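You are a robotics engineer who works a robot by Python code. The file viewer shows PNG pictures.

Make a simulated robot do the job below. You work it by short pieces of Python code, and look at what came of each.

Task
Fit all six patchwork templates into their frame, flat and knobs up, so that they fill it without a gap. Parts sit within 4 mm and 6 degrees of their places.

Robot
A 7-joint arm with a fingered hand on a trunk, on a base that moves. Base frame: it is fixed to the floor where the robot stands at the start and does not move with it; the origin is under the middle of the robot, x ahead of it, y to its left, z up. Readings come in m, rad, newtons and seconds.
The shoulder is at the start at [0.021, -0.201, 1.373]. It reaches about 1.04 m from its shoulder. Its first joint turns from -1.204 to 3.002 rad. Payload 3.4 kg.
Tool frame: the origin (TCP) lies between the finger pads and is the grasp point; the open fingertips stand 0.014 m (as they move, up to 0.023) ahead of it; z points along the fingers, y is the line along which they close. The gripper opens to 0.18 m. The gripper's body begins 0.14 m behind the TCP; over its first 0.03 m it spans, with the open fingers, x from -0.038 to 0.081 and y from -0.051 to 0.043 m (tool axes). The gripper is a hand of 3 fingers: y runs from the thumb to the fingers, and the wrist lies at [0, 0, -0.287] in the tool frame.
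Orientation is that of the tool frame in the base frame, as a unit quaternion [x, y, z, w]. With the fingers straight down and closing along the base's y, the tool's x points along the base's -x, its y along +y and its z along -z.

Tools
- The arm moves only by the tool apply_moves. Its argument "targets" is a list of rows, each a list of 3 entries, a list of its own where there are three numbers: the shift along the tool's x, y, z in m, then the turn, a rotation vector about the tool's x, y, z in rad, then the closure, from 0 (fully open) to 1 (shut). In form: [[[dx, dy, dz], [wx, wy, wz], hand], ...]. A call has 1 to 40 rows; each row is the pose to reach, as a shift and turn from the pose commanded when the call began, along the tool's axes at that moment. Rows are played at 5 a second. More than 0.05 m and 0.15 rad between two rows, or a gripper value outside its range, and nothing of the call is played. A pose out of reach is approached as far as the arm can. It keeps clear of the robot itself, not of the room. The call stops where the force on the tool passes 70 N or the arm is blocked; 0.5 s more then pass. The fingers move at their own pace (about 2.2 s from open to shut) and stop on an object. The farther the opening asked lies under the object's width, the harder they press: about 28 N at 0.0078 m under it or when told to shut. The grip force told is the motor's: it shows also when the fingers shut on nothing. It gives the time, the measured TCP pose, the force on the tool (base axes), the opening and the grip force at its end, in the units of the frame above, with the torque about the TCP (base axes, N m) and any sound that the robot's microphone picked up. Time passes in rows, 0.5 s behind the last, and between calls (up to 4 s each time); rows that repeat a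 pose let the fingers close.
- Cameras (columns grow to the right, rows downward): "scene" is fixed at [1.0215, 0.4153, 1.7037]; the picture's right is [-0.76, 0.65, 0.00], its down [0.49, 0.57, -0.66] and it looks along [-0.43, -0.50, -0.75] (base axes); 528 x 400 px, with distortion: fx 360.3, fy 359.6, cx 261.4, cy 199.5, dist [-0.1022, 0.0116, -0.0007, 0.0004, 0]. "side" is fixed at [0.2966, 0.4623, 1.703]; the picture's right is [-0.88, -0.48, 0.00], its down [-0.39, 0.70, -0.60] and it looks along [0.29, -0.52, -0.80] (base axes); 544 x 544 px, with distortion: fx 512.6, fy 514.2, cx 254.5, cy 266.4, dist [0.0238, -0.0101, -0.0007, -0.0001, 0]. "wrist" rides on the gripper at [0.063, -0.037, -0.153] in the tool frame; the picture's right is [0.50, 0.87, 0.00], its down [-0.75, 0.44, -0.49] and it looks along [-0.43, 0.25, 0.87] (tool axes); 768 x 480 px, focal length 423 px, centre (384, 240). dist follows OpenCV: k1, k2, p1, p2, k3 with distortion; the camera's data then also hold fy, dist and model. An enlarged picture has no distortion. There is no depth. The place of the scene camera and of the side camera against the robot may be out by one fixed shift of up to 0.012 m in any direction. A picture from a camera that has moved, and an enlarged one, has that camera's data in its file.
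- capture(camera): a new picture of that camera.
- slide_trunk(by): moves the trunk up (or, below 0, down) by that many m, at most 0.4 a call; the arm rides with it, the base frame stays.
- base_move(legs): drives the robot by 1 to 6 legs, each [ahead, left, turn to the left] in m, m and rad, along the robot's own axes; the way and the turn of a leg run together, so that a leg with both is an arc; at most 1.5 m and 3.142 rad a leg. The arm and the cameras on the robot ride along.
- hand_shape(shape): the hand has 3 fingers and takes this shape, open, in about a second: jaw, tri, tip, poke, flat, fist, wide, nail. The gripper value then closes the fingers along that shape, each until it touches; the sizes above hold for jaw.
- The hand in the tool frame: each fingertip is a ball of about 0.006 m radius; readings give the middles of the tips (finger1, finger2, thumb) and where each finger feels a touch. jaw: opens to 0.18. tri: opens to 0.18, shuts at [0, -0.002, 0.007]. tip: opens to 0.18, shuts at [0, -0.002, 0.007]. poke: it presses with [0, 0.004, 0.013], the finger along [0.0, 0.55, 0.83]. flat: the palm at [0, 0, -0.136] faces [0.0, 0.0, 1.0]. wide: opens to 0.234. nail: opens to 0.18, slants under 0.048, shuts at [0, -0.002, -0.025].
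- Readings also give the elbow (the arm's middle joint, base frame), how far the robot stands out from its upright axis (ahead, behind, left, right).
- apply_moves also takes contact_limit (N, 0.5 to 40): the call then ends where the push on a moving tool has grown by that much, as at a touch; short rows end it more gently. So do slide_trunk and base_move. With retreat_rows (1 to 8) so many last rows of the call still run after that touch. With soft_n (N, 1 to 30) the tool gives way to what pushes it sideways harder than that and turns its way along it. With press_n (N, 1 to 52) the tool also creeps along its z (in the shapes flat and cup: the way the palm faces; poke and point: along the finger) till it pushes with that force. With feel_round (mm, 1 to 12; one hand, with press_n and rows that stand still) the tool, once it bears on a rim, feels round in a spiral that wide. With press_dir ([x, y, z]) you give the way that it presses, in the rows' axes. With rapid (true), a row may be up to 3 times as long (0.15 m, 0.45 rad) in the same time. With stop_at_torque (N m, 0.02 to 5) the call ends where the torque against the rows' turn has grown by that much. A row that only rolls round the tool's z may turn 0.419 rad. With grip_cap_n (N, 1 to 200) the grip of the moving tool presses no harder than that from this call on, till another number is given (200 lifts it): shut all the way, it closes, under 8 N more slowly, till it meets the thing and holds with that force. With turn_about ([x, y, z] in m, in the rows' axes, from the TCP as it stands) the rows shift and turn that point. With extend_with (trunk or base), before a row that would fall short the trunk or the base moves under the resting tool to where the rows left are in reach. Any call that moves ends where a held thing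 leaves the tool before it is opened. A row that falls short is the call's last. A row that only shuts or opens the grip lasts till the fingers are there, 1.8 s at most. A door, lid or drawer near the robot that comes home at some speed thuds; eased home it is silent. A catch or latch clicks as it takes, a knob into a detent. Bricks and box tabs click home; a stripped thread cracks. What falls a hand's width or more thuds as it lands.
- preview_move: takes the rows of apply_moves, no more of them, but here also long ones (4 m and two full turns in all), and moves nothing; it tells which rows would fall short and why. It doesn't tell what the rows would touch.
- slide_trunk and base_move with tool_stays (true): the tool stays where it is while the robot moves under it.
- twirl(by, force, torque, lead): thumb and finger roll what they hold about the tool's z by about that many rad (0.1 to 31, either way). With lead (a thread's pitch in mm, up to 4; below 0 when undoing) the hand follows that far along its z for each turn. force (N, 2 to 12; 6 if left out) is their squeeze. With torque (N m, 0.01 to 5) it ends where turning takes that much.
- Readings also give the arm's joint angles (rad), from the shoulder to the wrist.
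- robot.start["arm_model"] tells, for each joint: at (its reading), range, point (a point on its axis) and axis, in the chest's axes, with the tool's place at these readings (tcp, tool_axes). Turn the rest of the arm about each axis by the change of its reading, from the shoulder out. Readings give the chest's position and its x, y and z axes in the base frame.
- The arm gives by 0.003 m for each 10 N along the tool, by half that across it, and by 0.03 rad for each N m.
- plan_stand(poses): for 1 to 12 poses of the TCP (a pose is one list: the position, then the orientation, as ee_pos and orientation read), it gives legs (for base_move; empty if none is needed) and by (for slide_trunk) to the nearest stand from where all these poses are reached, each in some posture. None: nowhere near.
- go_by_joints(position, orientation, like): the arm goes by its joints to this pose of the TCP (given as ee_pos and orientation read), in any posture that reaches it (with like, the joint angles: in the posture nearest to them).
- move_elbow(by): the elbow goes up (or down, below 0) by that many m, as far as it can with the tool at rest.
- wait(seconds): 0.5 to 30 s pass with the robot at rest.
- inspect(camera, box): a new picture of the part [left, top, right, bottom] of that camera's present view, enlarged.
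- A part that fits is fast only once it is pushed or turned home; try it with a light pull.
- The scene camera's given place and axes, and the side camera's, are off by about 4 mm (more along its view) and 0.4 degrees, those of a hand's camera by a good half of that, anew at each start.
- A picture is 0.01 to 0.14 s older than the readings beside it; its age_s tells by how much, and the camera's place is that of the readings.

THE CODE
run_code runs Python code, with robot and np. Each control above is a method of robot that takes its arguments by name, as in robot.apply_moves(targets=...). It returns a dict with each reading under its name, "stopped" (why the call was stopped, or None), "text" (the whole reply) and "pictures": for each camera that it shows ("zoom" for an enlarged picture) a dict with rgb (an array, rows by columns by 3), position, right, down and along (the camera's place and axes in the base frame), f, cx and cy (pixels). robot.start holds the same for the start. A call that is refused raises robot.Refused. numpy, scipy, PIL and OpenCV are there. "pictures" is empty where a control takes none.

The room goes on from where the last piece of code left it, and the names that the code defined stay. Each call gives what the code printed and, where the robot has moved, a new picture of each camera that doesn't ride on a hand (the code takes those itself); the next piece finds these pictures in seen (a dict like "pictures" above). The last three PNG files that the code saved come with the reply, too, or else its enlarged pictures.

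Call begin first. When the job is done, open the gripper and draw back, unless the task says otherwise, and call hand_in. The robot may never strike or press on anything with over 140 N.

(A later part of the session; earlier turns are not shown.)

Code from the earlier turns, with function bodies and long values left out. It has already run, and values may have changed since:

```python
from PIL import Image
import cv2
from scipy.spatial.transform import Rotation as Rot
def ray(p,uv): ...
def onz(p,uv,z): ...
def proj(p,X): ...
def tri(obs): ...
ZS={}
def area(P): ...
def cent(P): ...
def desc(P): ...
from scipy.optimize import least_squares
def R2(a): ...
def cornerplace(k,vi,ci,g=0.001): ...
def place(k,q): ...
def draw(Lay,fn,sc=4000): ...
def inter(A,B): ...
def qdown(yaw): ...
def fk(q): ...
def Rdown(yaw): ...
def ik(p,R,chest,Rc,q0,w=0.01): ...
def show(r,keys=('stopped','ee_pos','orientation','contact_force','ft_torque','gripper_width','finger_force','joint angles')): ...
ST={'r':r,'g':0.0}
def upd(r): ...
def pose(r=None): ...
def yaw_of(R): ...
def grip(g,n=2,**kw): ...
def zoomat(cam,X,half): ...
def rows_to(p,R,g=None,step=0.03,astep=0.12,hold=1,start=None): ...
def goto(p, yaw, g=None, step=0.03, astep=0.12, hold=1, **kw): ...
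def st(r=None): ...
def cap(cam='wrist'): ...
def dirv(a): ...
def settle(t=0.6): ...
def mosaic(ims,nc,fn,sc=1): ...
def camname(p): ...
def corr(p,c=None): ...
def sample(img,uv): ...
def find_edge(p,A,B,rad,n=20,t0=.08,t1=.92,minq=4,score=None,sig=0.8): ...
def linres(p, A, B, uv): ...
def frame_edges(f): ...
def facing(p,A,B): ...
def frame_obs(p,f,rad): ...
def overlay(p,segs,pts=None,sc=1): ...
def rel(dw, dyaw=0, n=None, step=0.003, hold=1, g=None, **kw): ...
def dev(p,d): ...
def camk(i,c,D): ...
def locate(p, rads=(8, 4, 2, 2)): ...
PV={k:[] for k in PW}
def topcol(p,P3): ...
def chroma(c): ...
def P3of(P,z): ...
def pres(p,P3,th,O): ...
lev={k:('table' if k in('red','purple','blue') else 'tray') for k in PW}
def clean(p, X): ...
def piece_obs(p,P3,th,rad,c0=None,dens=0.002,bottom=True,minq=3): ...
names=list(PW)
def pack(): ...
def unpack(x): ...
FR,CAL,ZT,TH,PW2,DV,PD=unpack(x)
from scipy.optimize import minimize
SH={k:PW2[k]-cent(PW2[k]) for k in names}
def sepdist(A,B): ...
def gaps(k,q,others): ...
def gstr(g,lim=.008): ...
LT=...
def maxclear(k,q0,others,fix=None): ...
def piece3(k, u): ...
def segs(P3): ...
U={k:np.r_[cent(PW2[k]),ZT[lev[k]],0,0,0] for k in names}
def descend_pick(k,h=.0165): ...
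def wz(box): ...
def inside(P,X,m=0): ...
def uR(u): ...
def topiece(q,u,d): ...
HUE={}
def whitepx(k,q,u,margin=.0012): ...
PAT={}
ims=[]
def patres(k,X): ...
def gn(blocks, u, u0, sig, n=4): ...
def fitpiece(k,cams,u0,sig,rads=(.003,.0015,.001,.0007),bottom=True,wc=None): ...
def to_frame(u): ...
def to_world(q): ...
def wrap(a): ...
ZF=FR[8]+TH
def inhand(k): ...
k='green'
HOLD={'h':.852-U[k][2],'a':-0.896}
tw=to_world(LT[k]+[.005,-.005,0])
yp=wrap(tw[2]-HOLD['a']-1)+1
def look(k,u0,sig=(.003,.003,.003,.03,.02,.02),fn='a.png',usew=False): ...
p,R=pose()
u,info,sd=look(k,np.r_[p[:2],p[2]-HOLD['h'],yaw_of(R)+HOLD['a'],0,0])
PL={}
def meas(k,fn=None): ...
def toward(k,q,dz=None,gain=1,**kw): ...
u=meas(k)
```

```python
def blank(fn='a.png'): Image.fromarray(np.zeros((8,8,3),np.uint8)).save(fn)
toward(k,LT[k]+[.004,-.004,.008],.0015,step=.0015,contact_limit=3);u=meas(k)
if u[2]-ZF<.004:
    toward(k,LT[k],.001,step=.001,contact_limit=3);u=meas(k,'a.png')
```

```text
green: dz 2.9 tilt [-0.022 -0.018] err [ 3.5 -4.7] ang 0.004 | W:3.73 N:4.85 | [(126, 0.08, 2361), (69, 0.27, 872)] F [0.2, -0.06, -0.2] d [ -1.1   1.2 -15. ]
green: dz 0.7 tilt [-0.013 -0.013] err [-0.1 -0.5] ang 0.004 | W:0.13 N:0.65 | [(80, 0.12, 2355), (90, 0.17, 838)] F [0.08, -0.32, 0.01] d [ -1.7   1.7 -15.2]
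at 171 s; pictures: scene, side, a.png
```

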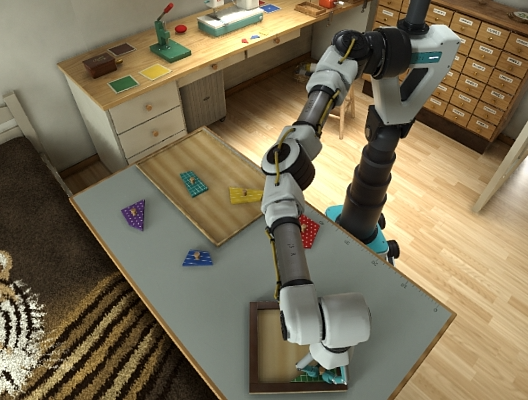

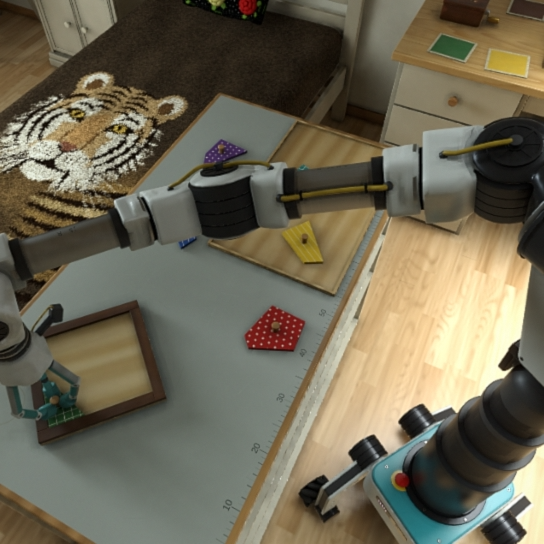

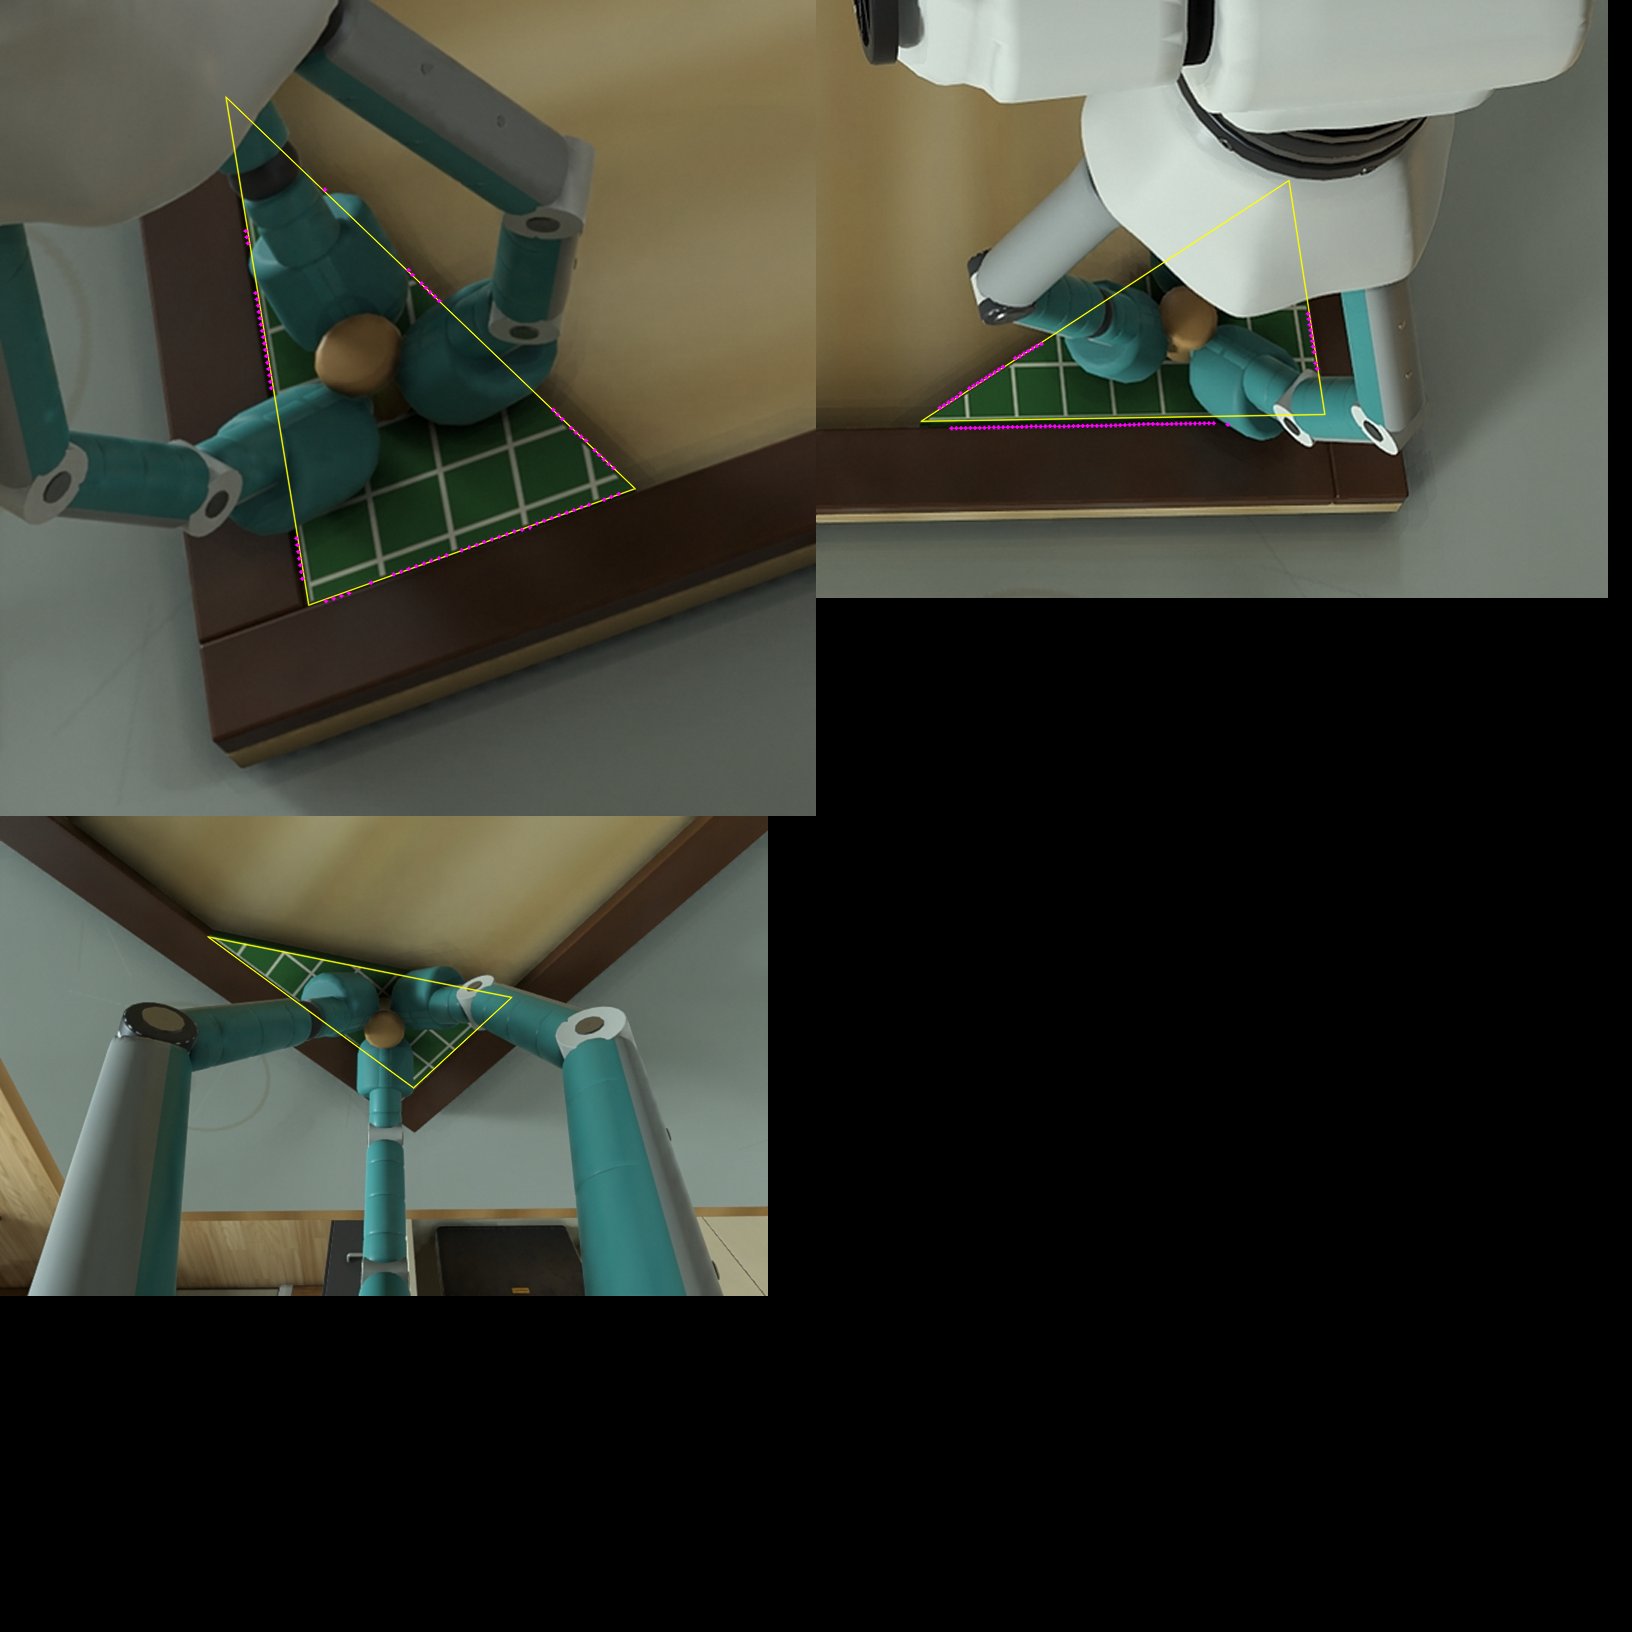

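```python
def release():
    r=upd(robot.apply_moves(targets=[[[0,0,0],[0,0,0],g] for g in (.95,.93,.91,.89,.86,.83,.82,.82)]));ST['g']=.82;st()
    rel([0,0,.03],step=.006);rel([0,0,.045],step=.02,hold=0)
def fixedviews():
    X=np.r_[FR[:2],ZF]
    return [corr(zoomat('side',X,80)),corr(zoomat('scene',X,62))]
def fitframe(cams):
    f=FR.copy()
    for rad in (6,3,2):
        OB_=[[(k_,uv) for k_,uv in frame_obs(q,f,rad) if k_[0]=='out'] for q in cams]
        def fn(v):
            g=f.copy();g[:3]=v;E=frame_edges(g);return np.concatenate([linres(q,*E[k_],uv) for q,O in zip(cams,OB_) for k_,uv in O])
        s=least_squares(fn,f[:3],loss='cauchy',f_scale=.5,x_scale=.001);f[:3]=s.x
    return f,np.median(np.abs(s.fun))
def survey(fn='a.png'):
    cams=fixedviews();f,e=fitframe(cams);print('frame moved',((f-FR)[:3]*1000).round(2),round(e,2))
    if np.abs(f-FR)[:2].max()>.0002 or abs(f[2]-FR[2])>.002: FR[:3]=f[:3]
    sg=[];us={}
    for k in PL:
        t=to_world(PL[k]);u0=np.r_[t[:2],ZF,t[2],0,0]
        cs=[corr(zoomat('side',u0[:3],45)),corr(zoomat('scene',u0[:3],44))]
        u,OO,info,sd=fitpiece(k,cs,u0,[.002,.002,.002,.03,.02,.02],rads=(.002,.001,.0007,.0006),bottom=False);PL[k]=to_frame(u);us[k]=(u,info);sg+=segs(piece3(k,u))
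    for k,(u,info) in us.items():
        e=PL[k]-LT[k];print(f'{k}: dz {(u[2]-ZF)*1000:.1f} tilt {u[4:].round(3)} err {(e[:2]*1000).round(1)} ang {wrap(e[2]):.3f} |',gstr(gaps(k,PL[k],PL)),info)
    mosaic([cv2.resize(q['rgb'],None,fx=1.5,fy=1.5,interpolation=cv2.INTER_CUBIC) for q in cams],2,fn)
def hover_pick(k,ypick):
    p=pose()[0];mid=np.r_[(p[:2]+U[k][:2])/2,.93]
    goto(np.r_[U[k][:2],0.93],ypick,g=0.8,hold=2);settle();goto(np.r_[U[k][:2],U[k][2]+.045],ypick,step=.015);settle();st()
release();PL[k]=to_frame(HOLD['u'])
k='purple';ypick=0.0
hover_pick(k,ypick);survey()
Image.fromarray(cap()['rgb']).save('w.png')
```

```text
p [0.7585 0.3248 0.8562] yaw 1.0750 tilt [-0.0034 -0.002 ] F [0.0, -0.1, 0.0] T [-0.01, -0.03, 0.02] w 0.0334 ff 0.2 q [ 1.22  0.69 -0.91  0.73 -2.07  1.61  1.46] 
p [ 0.8558 -0.3849  0.8787] yaw -0.0020 tilt [0.002 0.002] F [0.8, 0.1, -0.4] T [-0.02, 0.02, 0.0] w 0.0377 ff 0.0 q [ 0.86  1.9  -1.68  0.94 -0.84  1.1   1.45] 
frame moved [-0.05  0.11 -0.55] 0.2
green: dz 0.2 tilt [0.002 0.002] err [-0.1 -0.2] ang 0.002 | W:0.14 N:0.54 [(107, 0.16, 4477), (123, 0.36, 2514)]
at 186 s; pictures: scene, side, a.png, w.png
```

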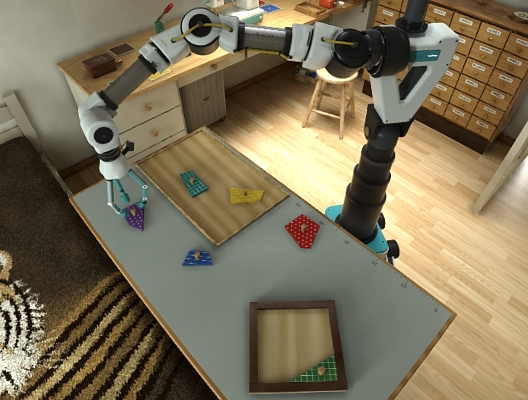

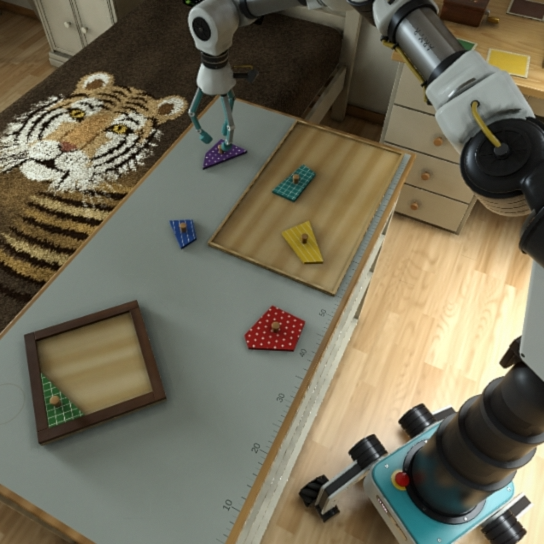

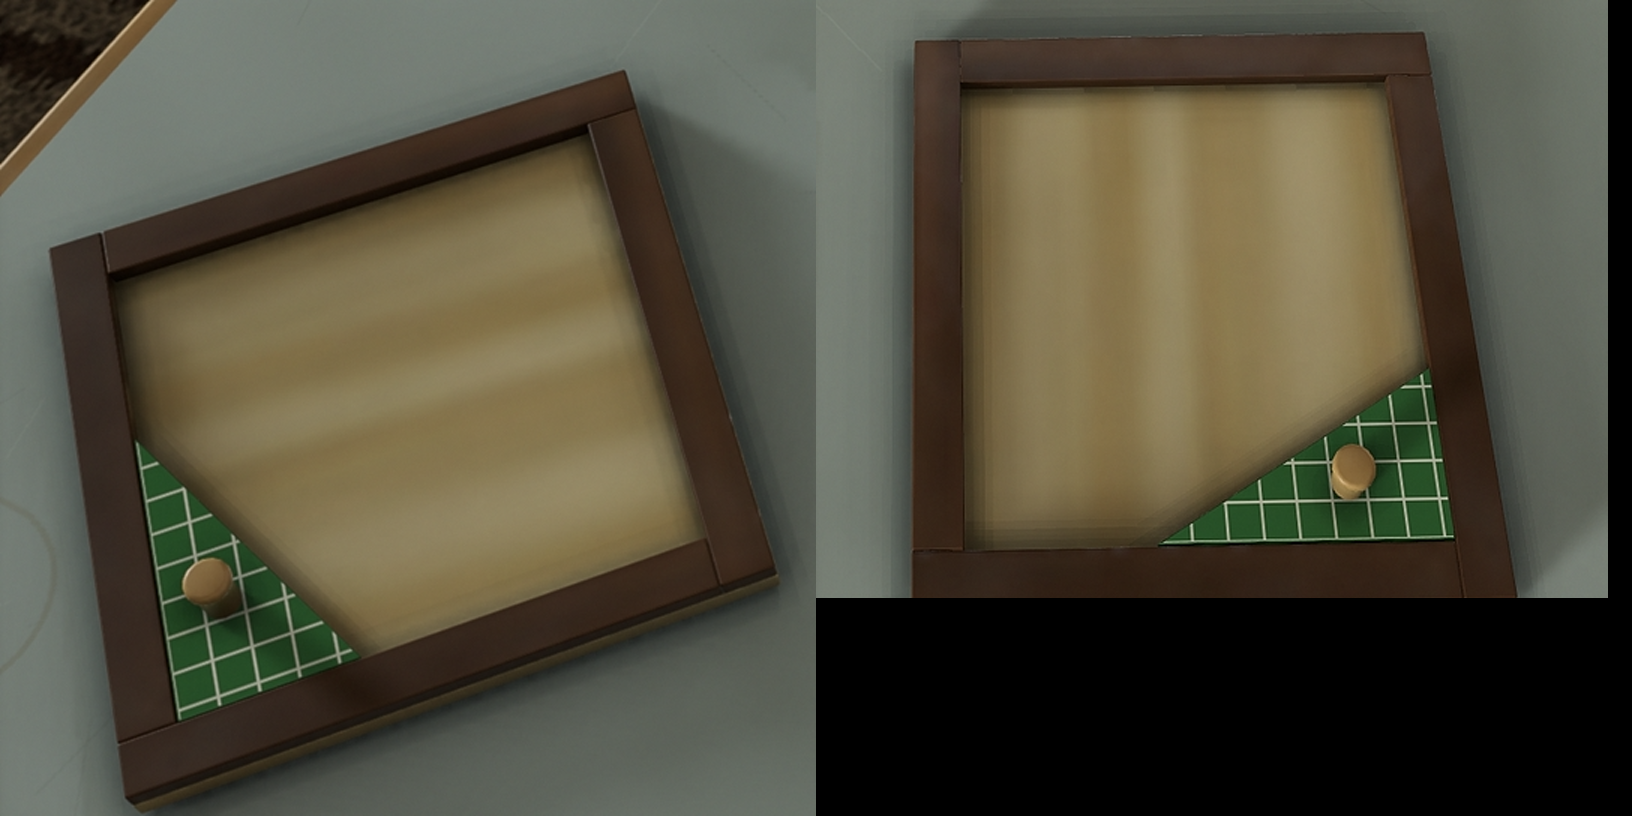

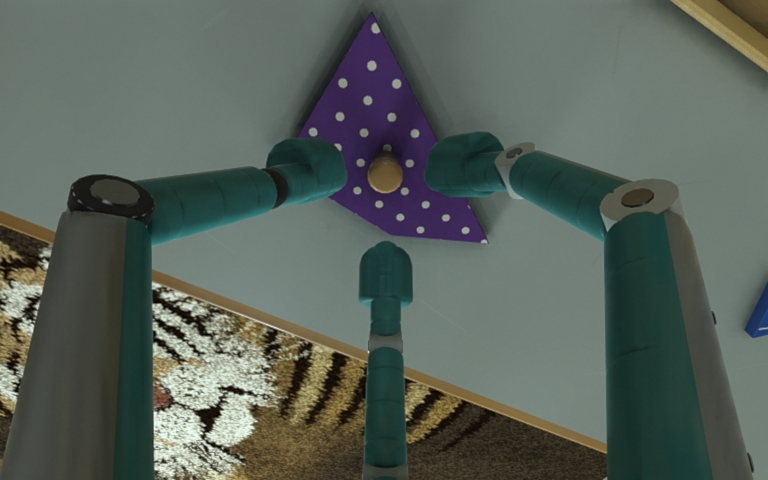

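```python
def grab(k):
    global HOLD
    p0,R0_=pose()
    grip(0.88,1,grip_cap_n=14);r=grip(1.0,6,grip_cap_n=14);print(r['gripper_width'],r.get('touch'))
    p0,R0_=pose();HOLD={'h':p0[2]-U[k][2],'a':U[k][3]-yaw_of(R0_)}
    rel([0,0,.025],step=.005);settle();st()
    w,u,OO,info,sd=inhand(k);p,R=pose();print('in hand',u-np.r_[p,0,0,0],info)
    HOLD['a']=u[3]-yaw_of(R);HOLD['h']=p[2]-u[2]
    Image.fromarray(overlay(corr(w),segs(piece3(k,u)))).save('w.png')
descend_pick(k);grab(k)
```

```text
p [ 0.8527 -0.3867  0.8475] yaw -0.0020 tilt [0.002 0.004] F [-0.6, -0.5, 0.5] T [0.02, 0.01, 0.01] w 0.0377 ff 0.1 q [ 0.88  1.86 -1.77  0.93 -0.78  1.04  1.42] 
off [-0.2801 -0.9536  0.6265]
0.0091 [[0.0058, 0.0027, 0.0067], [-0.0056, 0.0033, 0.007], [-0.0006, -0.0061, 0.0058]]
p [ 0.8528 -0.3857  0.873 ] yaw -0.0020 tilt [0.002 0.002] F [0.1, -0.1, 0.3] T [-0.01, 0.03, 0.01] w 0.0091 ff 14.0 q [ 0.85  1.9  -1.7   0.95 -0.82  1.08  1.44] 
in hand [ 0.0002 -0.0003 -0.0158  0.0135 -0.0401 -0.0124] [(92, 0.13, 1413)]
at 195 s; pictures: scene, side, w.png
```

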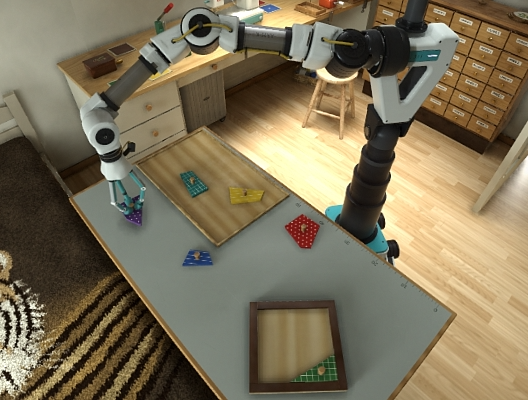

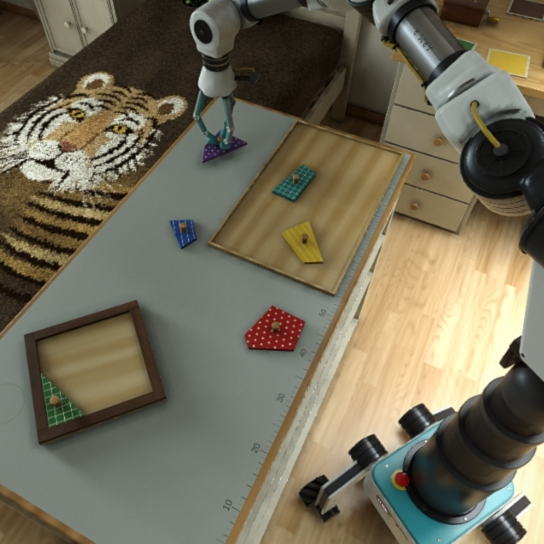

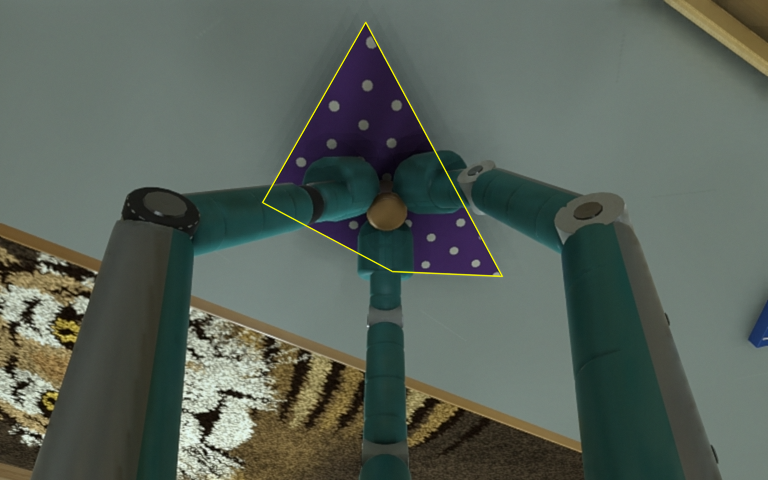

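```python
def carry(k,offs,via=None):
    rel([0,0,.05],step=.015)
    tw=to_world(LT[k]+np.r_[offs,0]);yp=wrap(tw[2]-HOLD['a']-1)+1;print('target',tw,yp)
    if via is not None: goto(np.r_[via,0.93],(yp+ST['yaw'])/2,step=.025,astep=.1,hold=2);settle(.5)
    goto(np.r_[tw[:2],0.915],yp,step=.025,astep=.1,hold=2);settle(1);st()
    goto(np.r_[tw[:2],ZF+HOLD['h']+.015],yp,step=.008,contact_limit=5);settle();st()
    w,u,OO,info,sd=inhand(k);p,R=pose();HOLD['a']=u[3]-yaw_of(R);HOLD['t']=u[4:]
carry(k,[-.003,-.005],via=[0.78,-0.05]);u=meas(k,'a.png')
```

```text
target [0.8234 0.2505 0.9581] 0.9426185478122671
p [0.8223 0.249  0.9143] yaw 0.9425 tilt [-0.0009 -0.0027] F [0.2, -0.2, 0.1] T [0.01, 0.01, 0.02] w 0.0083 ff 14.4 q [ 1.26  0.83 -0.84  0.74 -2.09  1.7   1.45] 
p [0.8245 0.2513 0.8714] yaw 0.9425 tilt [0.0009 0.0027] F [-0.3, 1.1, 0.3] T [-0.01, 0.01, -0.03] w 0.0082 ff 14.0 q [ 1.2   0.81 -0.84  0.7  -2.08  1.62  1.43] 
purple: dz 15.0 tilt [-0.016 -0.029] err [-3.8 -3.7] ang -0.002 | E:4.05 N:3.95 green:2.84 | [(148, 0.1, 2471), (36, 0.26, 776)] F [-0.3, -0.02, -0.12] d [ -0.9   0.7 -16.1]
at 210 s; pictures: scene, side, a.png
```

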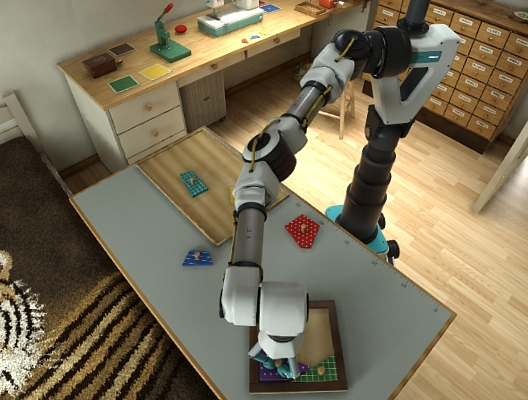

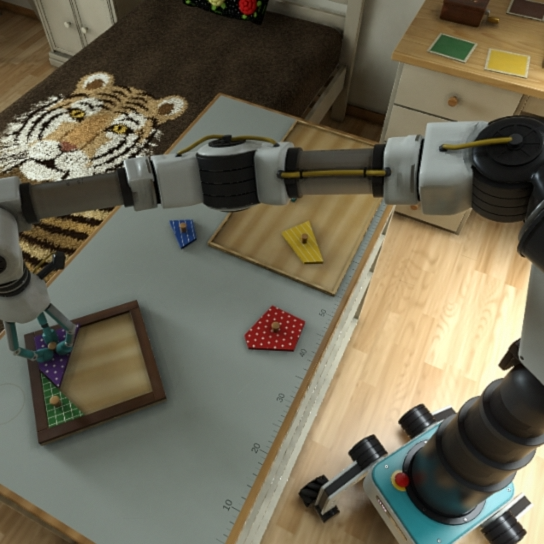

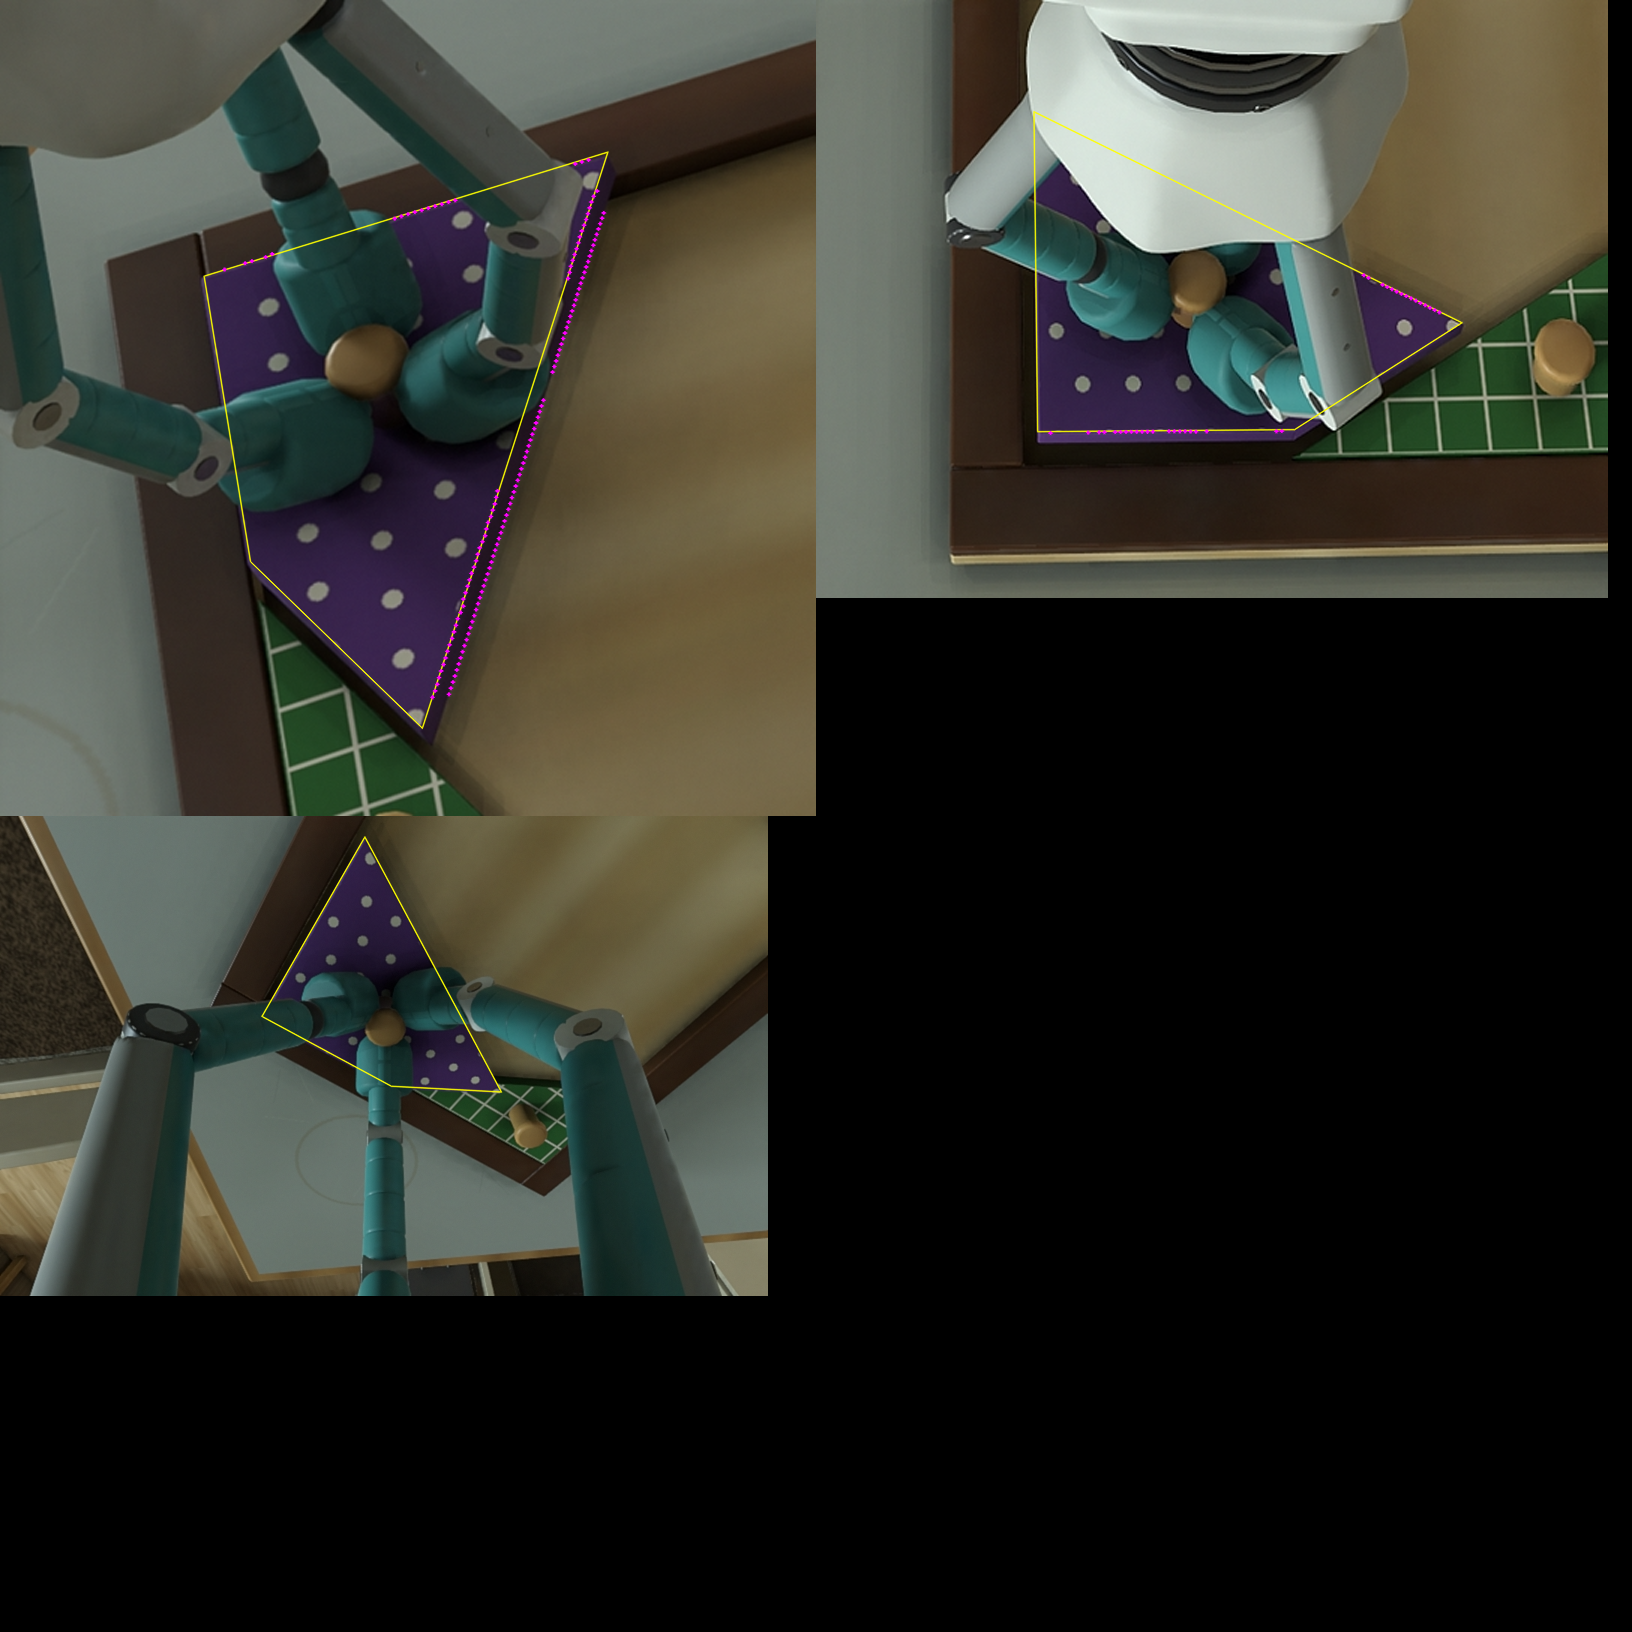

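```python
def rel3(dw,ww,step=0.003,hold=1,**kw):
    p,R=pose();g=ST['g'];d=R.T@np.array(dw,float);w=R.T@np.array(ww,float)
    n=int(max(1,np.ceil(np.linalg.norm(d)/step),np.ceil(np.linalg.norm(w)/.03)))
    rows=[[[float(a) for a in d*t],[float(a) for a in w*t],float(g)] for t in np.arange(1,n+1)/n]
    ST['yaw']+=ww[2]
    return upd(robot.apply_moves(targets=rows+[rows[-1]]*hold,**kw))
def toward(k,q,dz=None,gain=1,level=0,again=.8,**kw):
    u=HOLD['u'];t=to_world(q);d=np.r_[(t[:2]-u[:2])*gain,0 if dz is None else ZF+dz-u[2]];a=wrap(t[2]-u[3])
    ww=np.r_[-u[4:]*level,a*again if abs(a)>.004 else 0];d=d-np.cross(ww,[0,0,-HOLD['h']])
    r=rel3(d,ww,**kw);HOLD['t']=HOLD['t']+ww[:2]
    if r['stopped']:print('stop:',r['stopped'][:60])
    return settle(.7)
toward(k,LT[k]+[-.003,-.005,0],.011,level=.8);u=meas(k)
g=gaps(k,to_frame(u),PL)
if min(g.values())>.002:
    toward(k,LT[k]+[-.003,-.005,0],.002,gain=.6,step=.0015,contact_limit=3);u=meas(k)
    if u[2]-ZF<.004:
        toward(k,LT[k],.001,step=.001,contact_limit=3);u=meas(k,'a.png')
```

```text
purple: dz 11.4 tilt [ 0.016 -0.003] err [-2.8 -5. ] ang 0.002 | E:3.01 N:5.24 green:4.70 | [(154, 0.14, 2568), (58, 0.42, 697)] F [0.05, 0.13, -0.3] d [ -0.7   1.  -16.6]
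purple: dz 1.0 tilt [ 0.004 -0.005] err [-3.1 -5.6] ang 0.003 | E:3.27 N:5.80 green:5.08 | [(152, 0.09, 2557), (98, 0.24, 652)] F [-0.23, 0.37, -0.1] d [ -1.    0.3 -15.8]
purple: dz 2.1 tilt [ 0.015 -0.003] err [-0.1 -0.9] ang -0.001 | E:0.41 N:1.14 green:2.19 | [(156, 0.11, 2545), (79, 0.17, 689)] F [0.17, 0.01, -0.25] d [ -1.6  -0.6 -17. ]
at 217 s; pictures: scene, side, a.png
```

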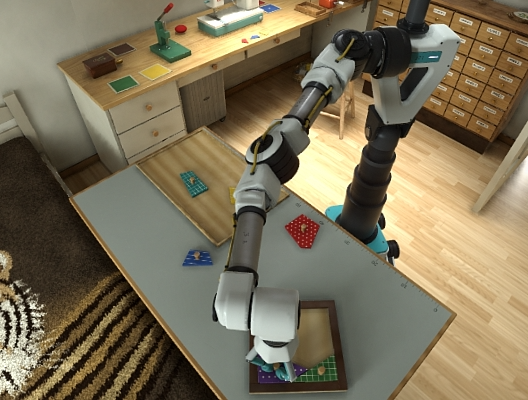

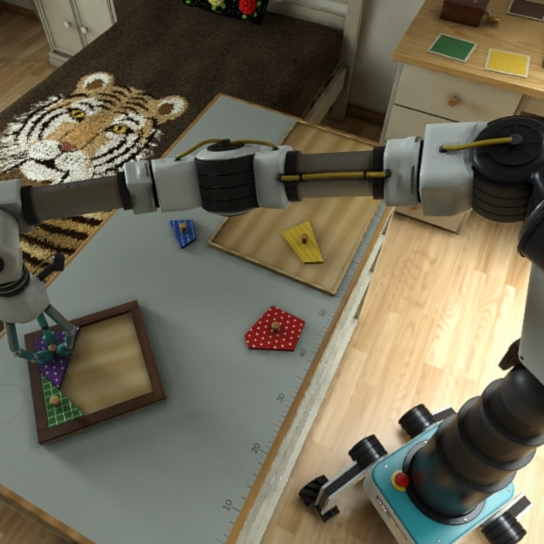

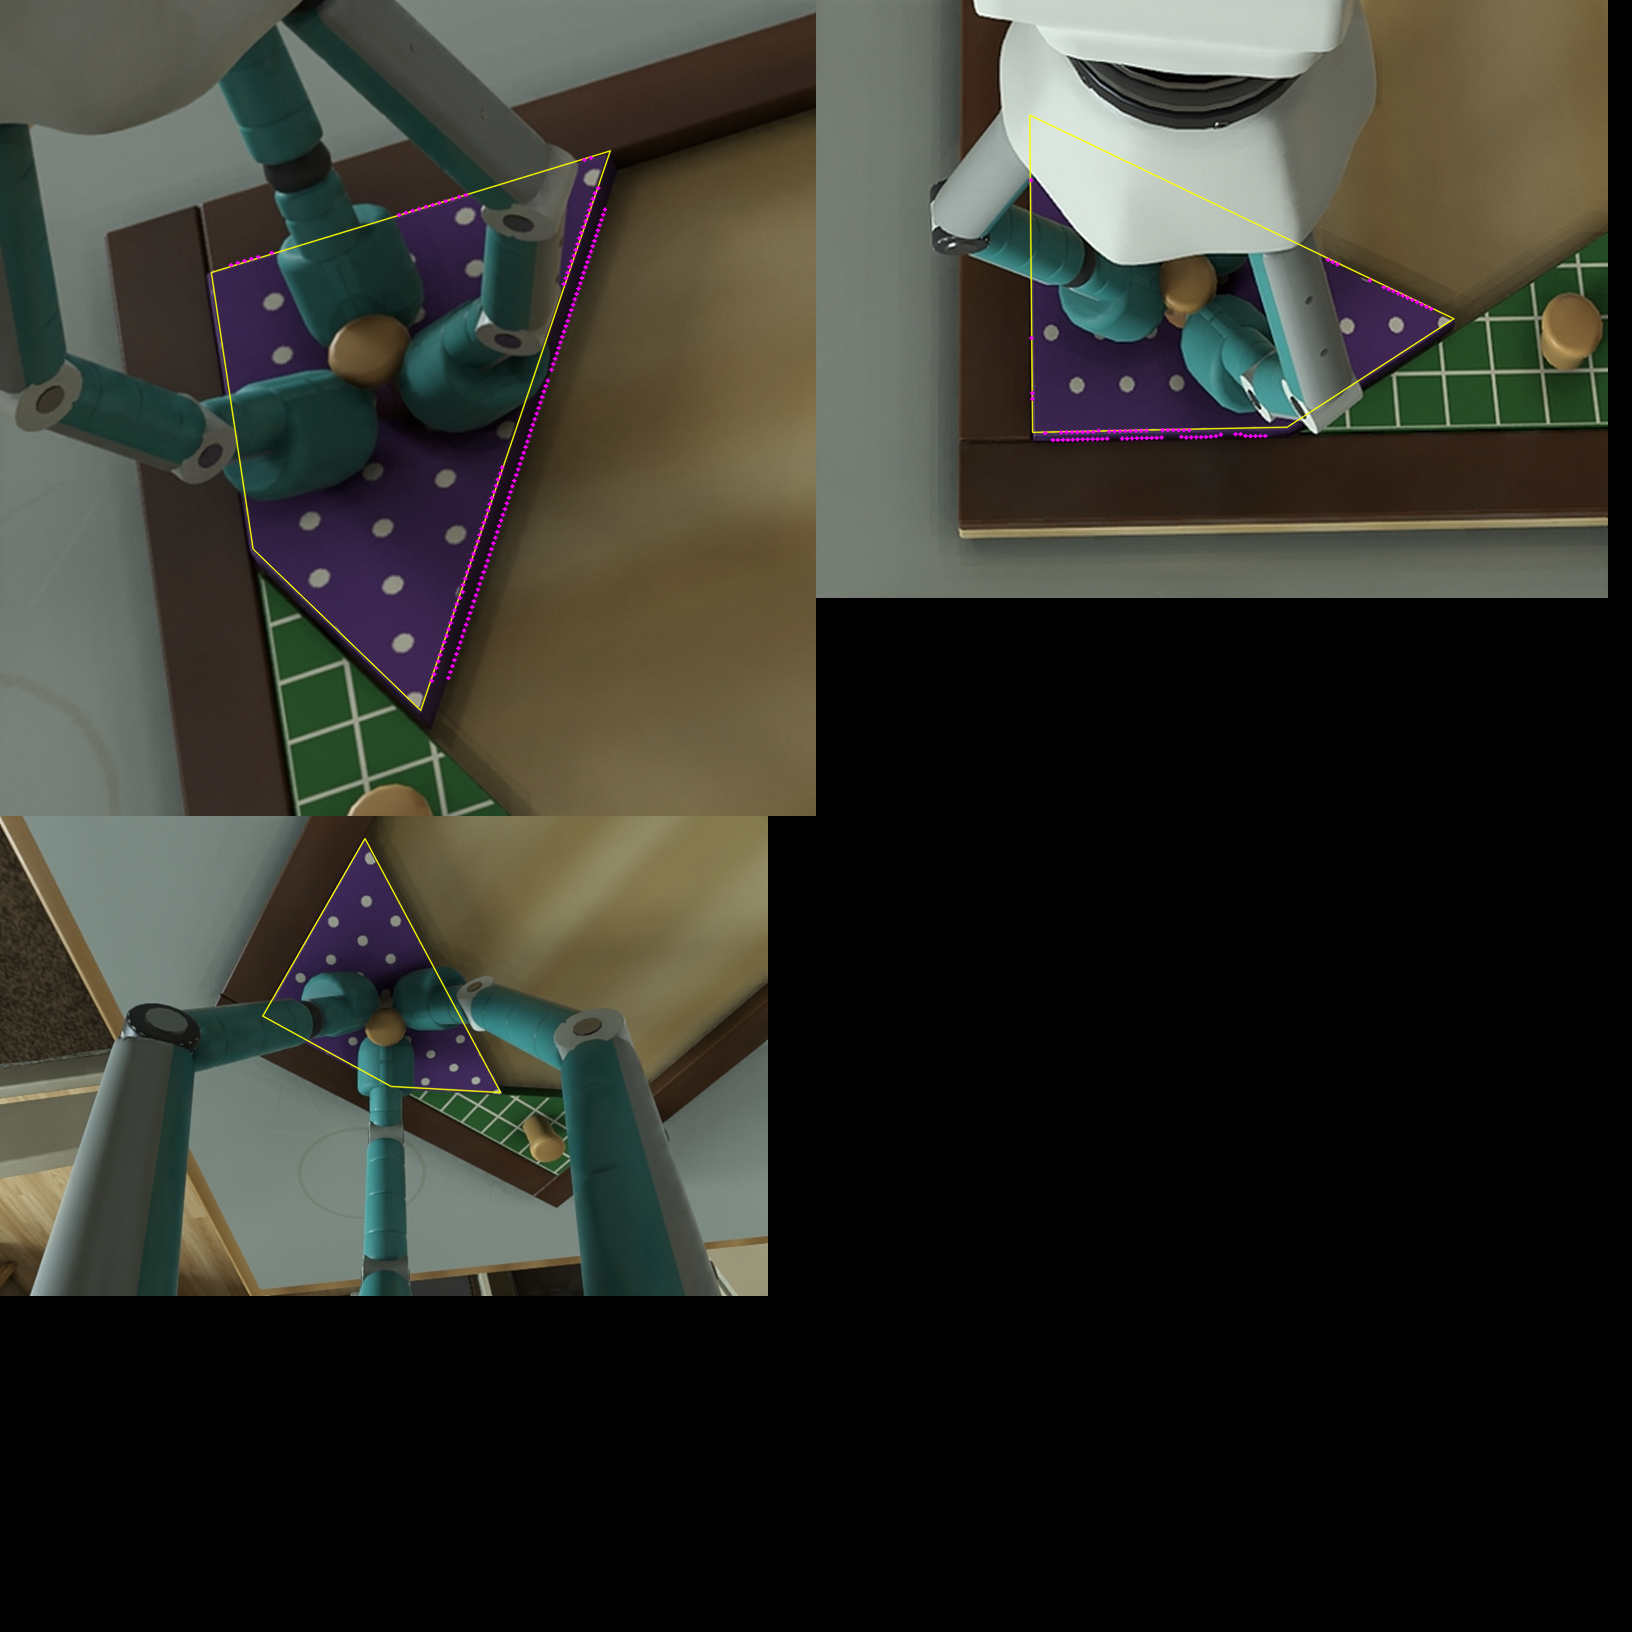

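```python
def home(k,n=4,tol=.0005,off=(0,0,0)):
    for i in range(n):
        u=HOLD['u'];e=to_frame(u)-LT[k]-off
        if np.abs(e[:2]).max()<tol and u[2]-ZF<.0012 and abs(wrap(e[2]))<.008: break
        toward(k,LT[k]+off,.0002,step=.0007,contact_limit=3);meas(k)
    blank()
home(k)
```

```text
purple: dz 0.6 tilt [0.002 0.013] err [ 0.  -0.6] ang -0.005 | E:0.12 N:0.80 green:1.85 | [(153, 0.08, 2752), (65, 0.15, 687)] F [-1.72, -1.38, 0.33] d [ -1.   -0.3 -16. ]
purple: dz 0.3 tilt [-0.008  0.021] err [ 0.  -0.5] ang -0.005 | E:0.14 N:0.72 green:1.75 | [(156, 0.13, 2724), (51, 0.2, 682)] F [-2.49, -1.99, 0.56] d [ -1.2  -0.6 -15.9]
purple: dz 0.1 tilt [-0.004  0.01 ] err [-0.1  0.3] ang -0.001 | E:0.38 N:-0.07 green:1.15 | [(159, 0.08, 2642), (54, 0.18, 661)] F [-1.99, -2.63, 1.33] d [ -2.   -0.8 -15.8]
at 221 s; pictures: scene, side, a.png
```

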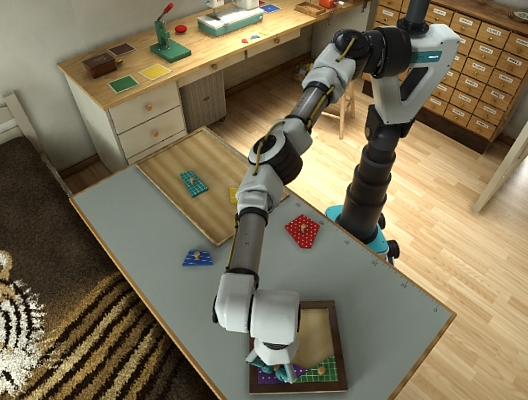

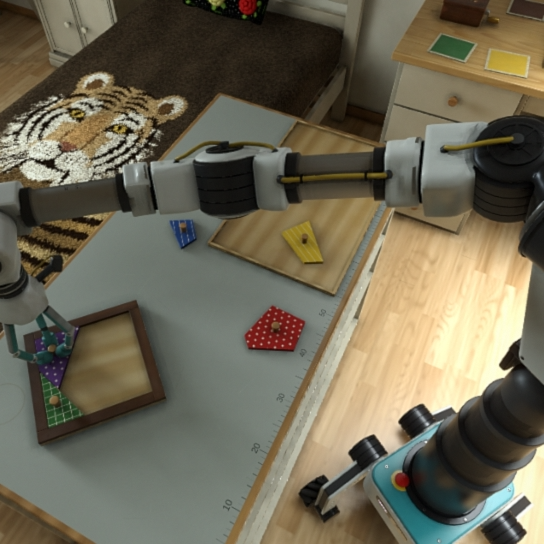

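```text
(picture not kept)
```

```python
release();PL[k]=to_frame(HOLD['u'])
k='yellow';ypick=2.7
hover_pick(k,ypick);survey()
Image.fromarray(cap()['rgb']).save('w.png')
```

```text
p [0.832  0.2534 0.8561] yaw 0.9497 tilt [-0.0243  0.0123] F [-0.5, -0.3, 0.5] T [-0.01, 0.0, 0.02] w 0.0332 ff 0.0 q [ 1.22  0.77 -0.83  0.58 -2.08  1.58  1.35] 
p [ 0.5395 -0.2152  0.8817] yaw 2.7060 tilt [ 0.002  -0.0004] F [0.2, -1.2, -0.1] T [0.01, 0.01, -0.01] w 0.0369 ff 0.0 q [ 0.89  2.33 -1.6   2.24 -1.52  0.84 -0.23] 
frame moved [0.53 0.64 2.2 ] 0.2
green: dz 0.2 tilt [0.002 0.002] err [-0.  -0.3] ang 0.002 | W:0.23 N:0.66 purple:1.67 [(113, 0.14, 4458), (115, 0.34, 2518)]
purple: dz -0.0 tilt [0.001 0.001] err [-0.  -0.3] ang -0.000 | E:0.32 N:0.62 green:1.67 [(164, 0.09, 3601), (87, 0.15, 2411)]
at 235 s; pictures: scene, side, a.png, w.png
```

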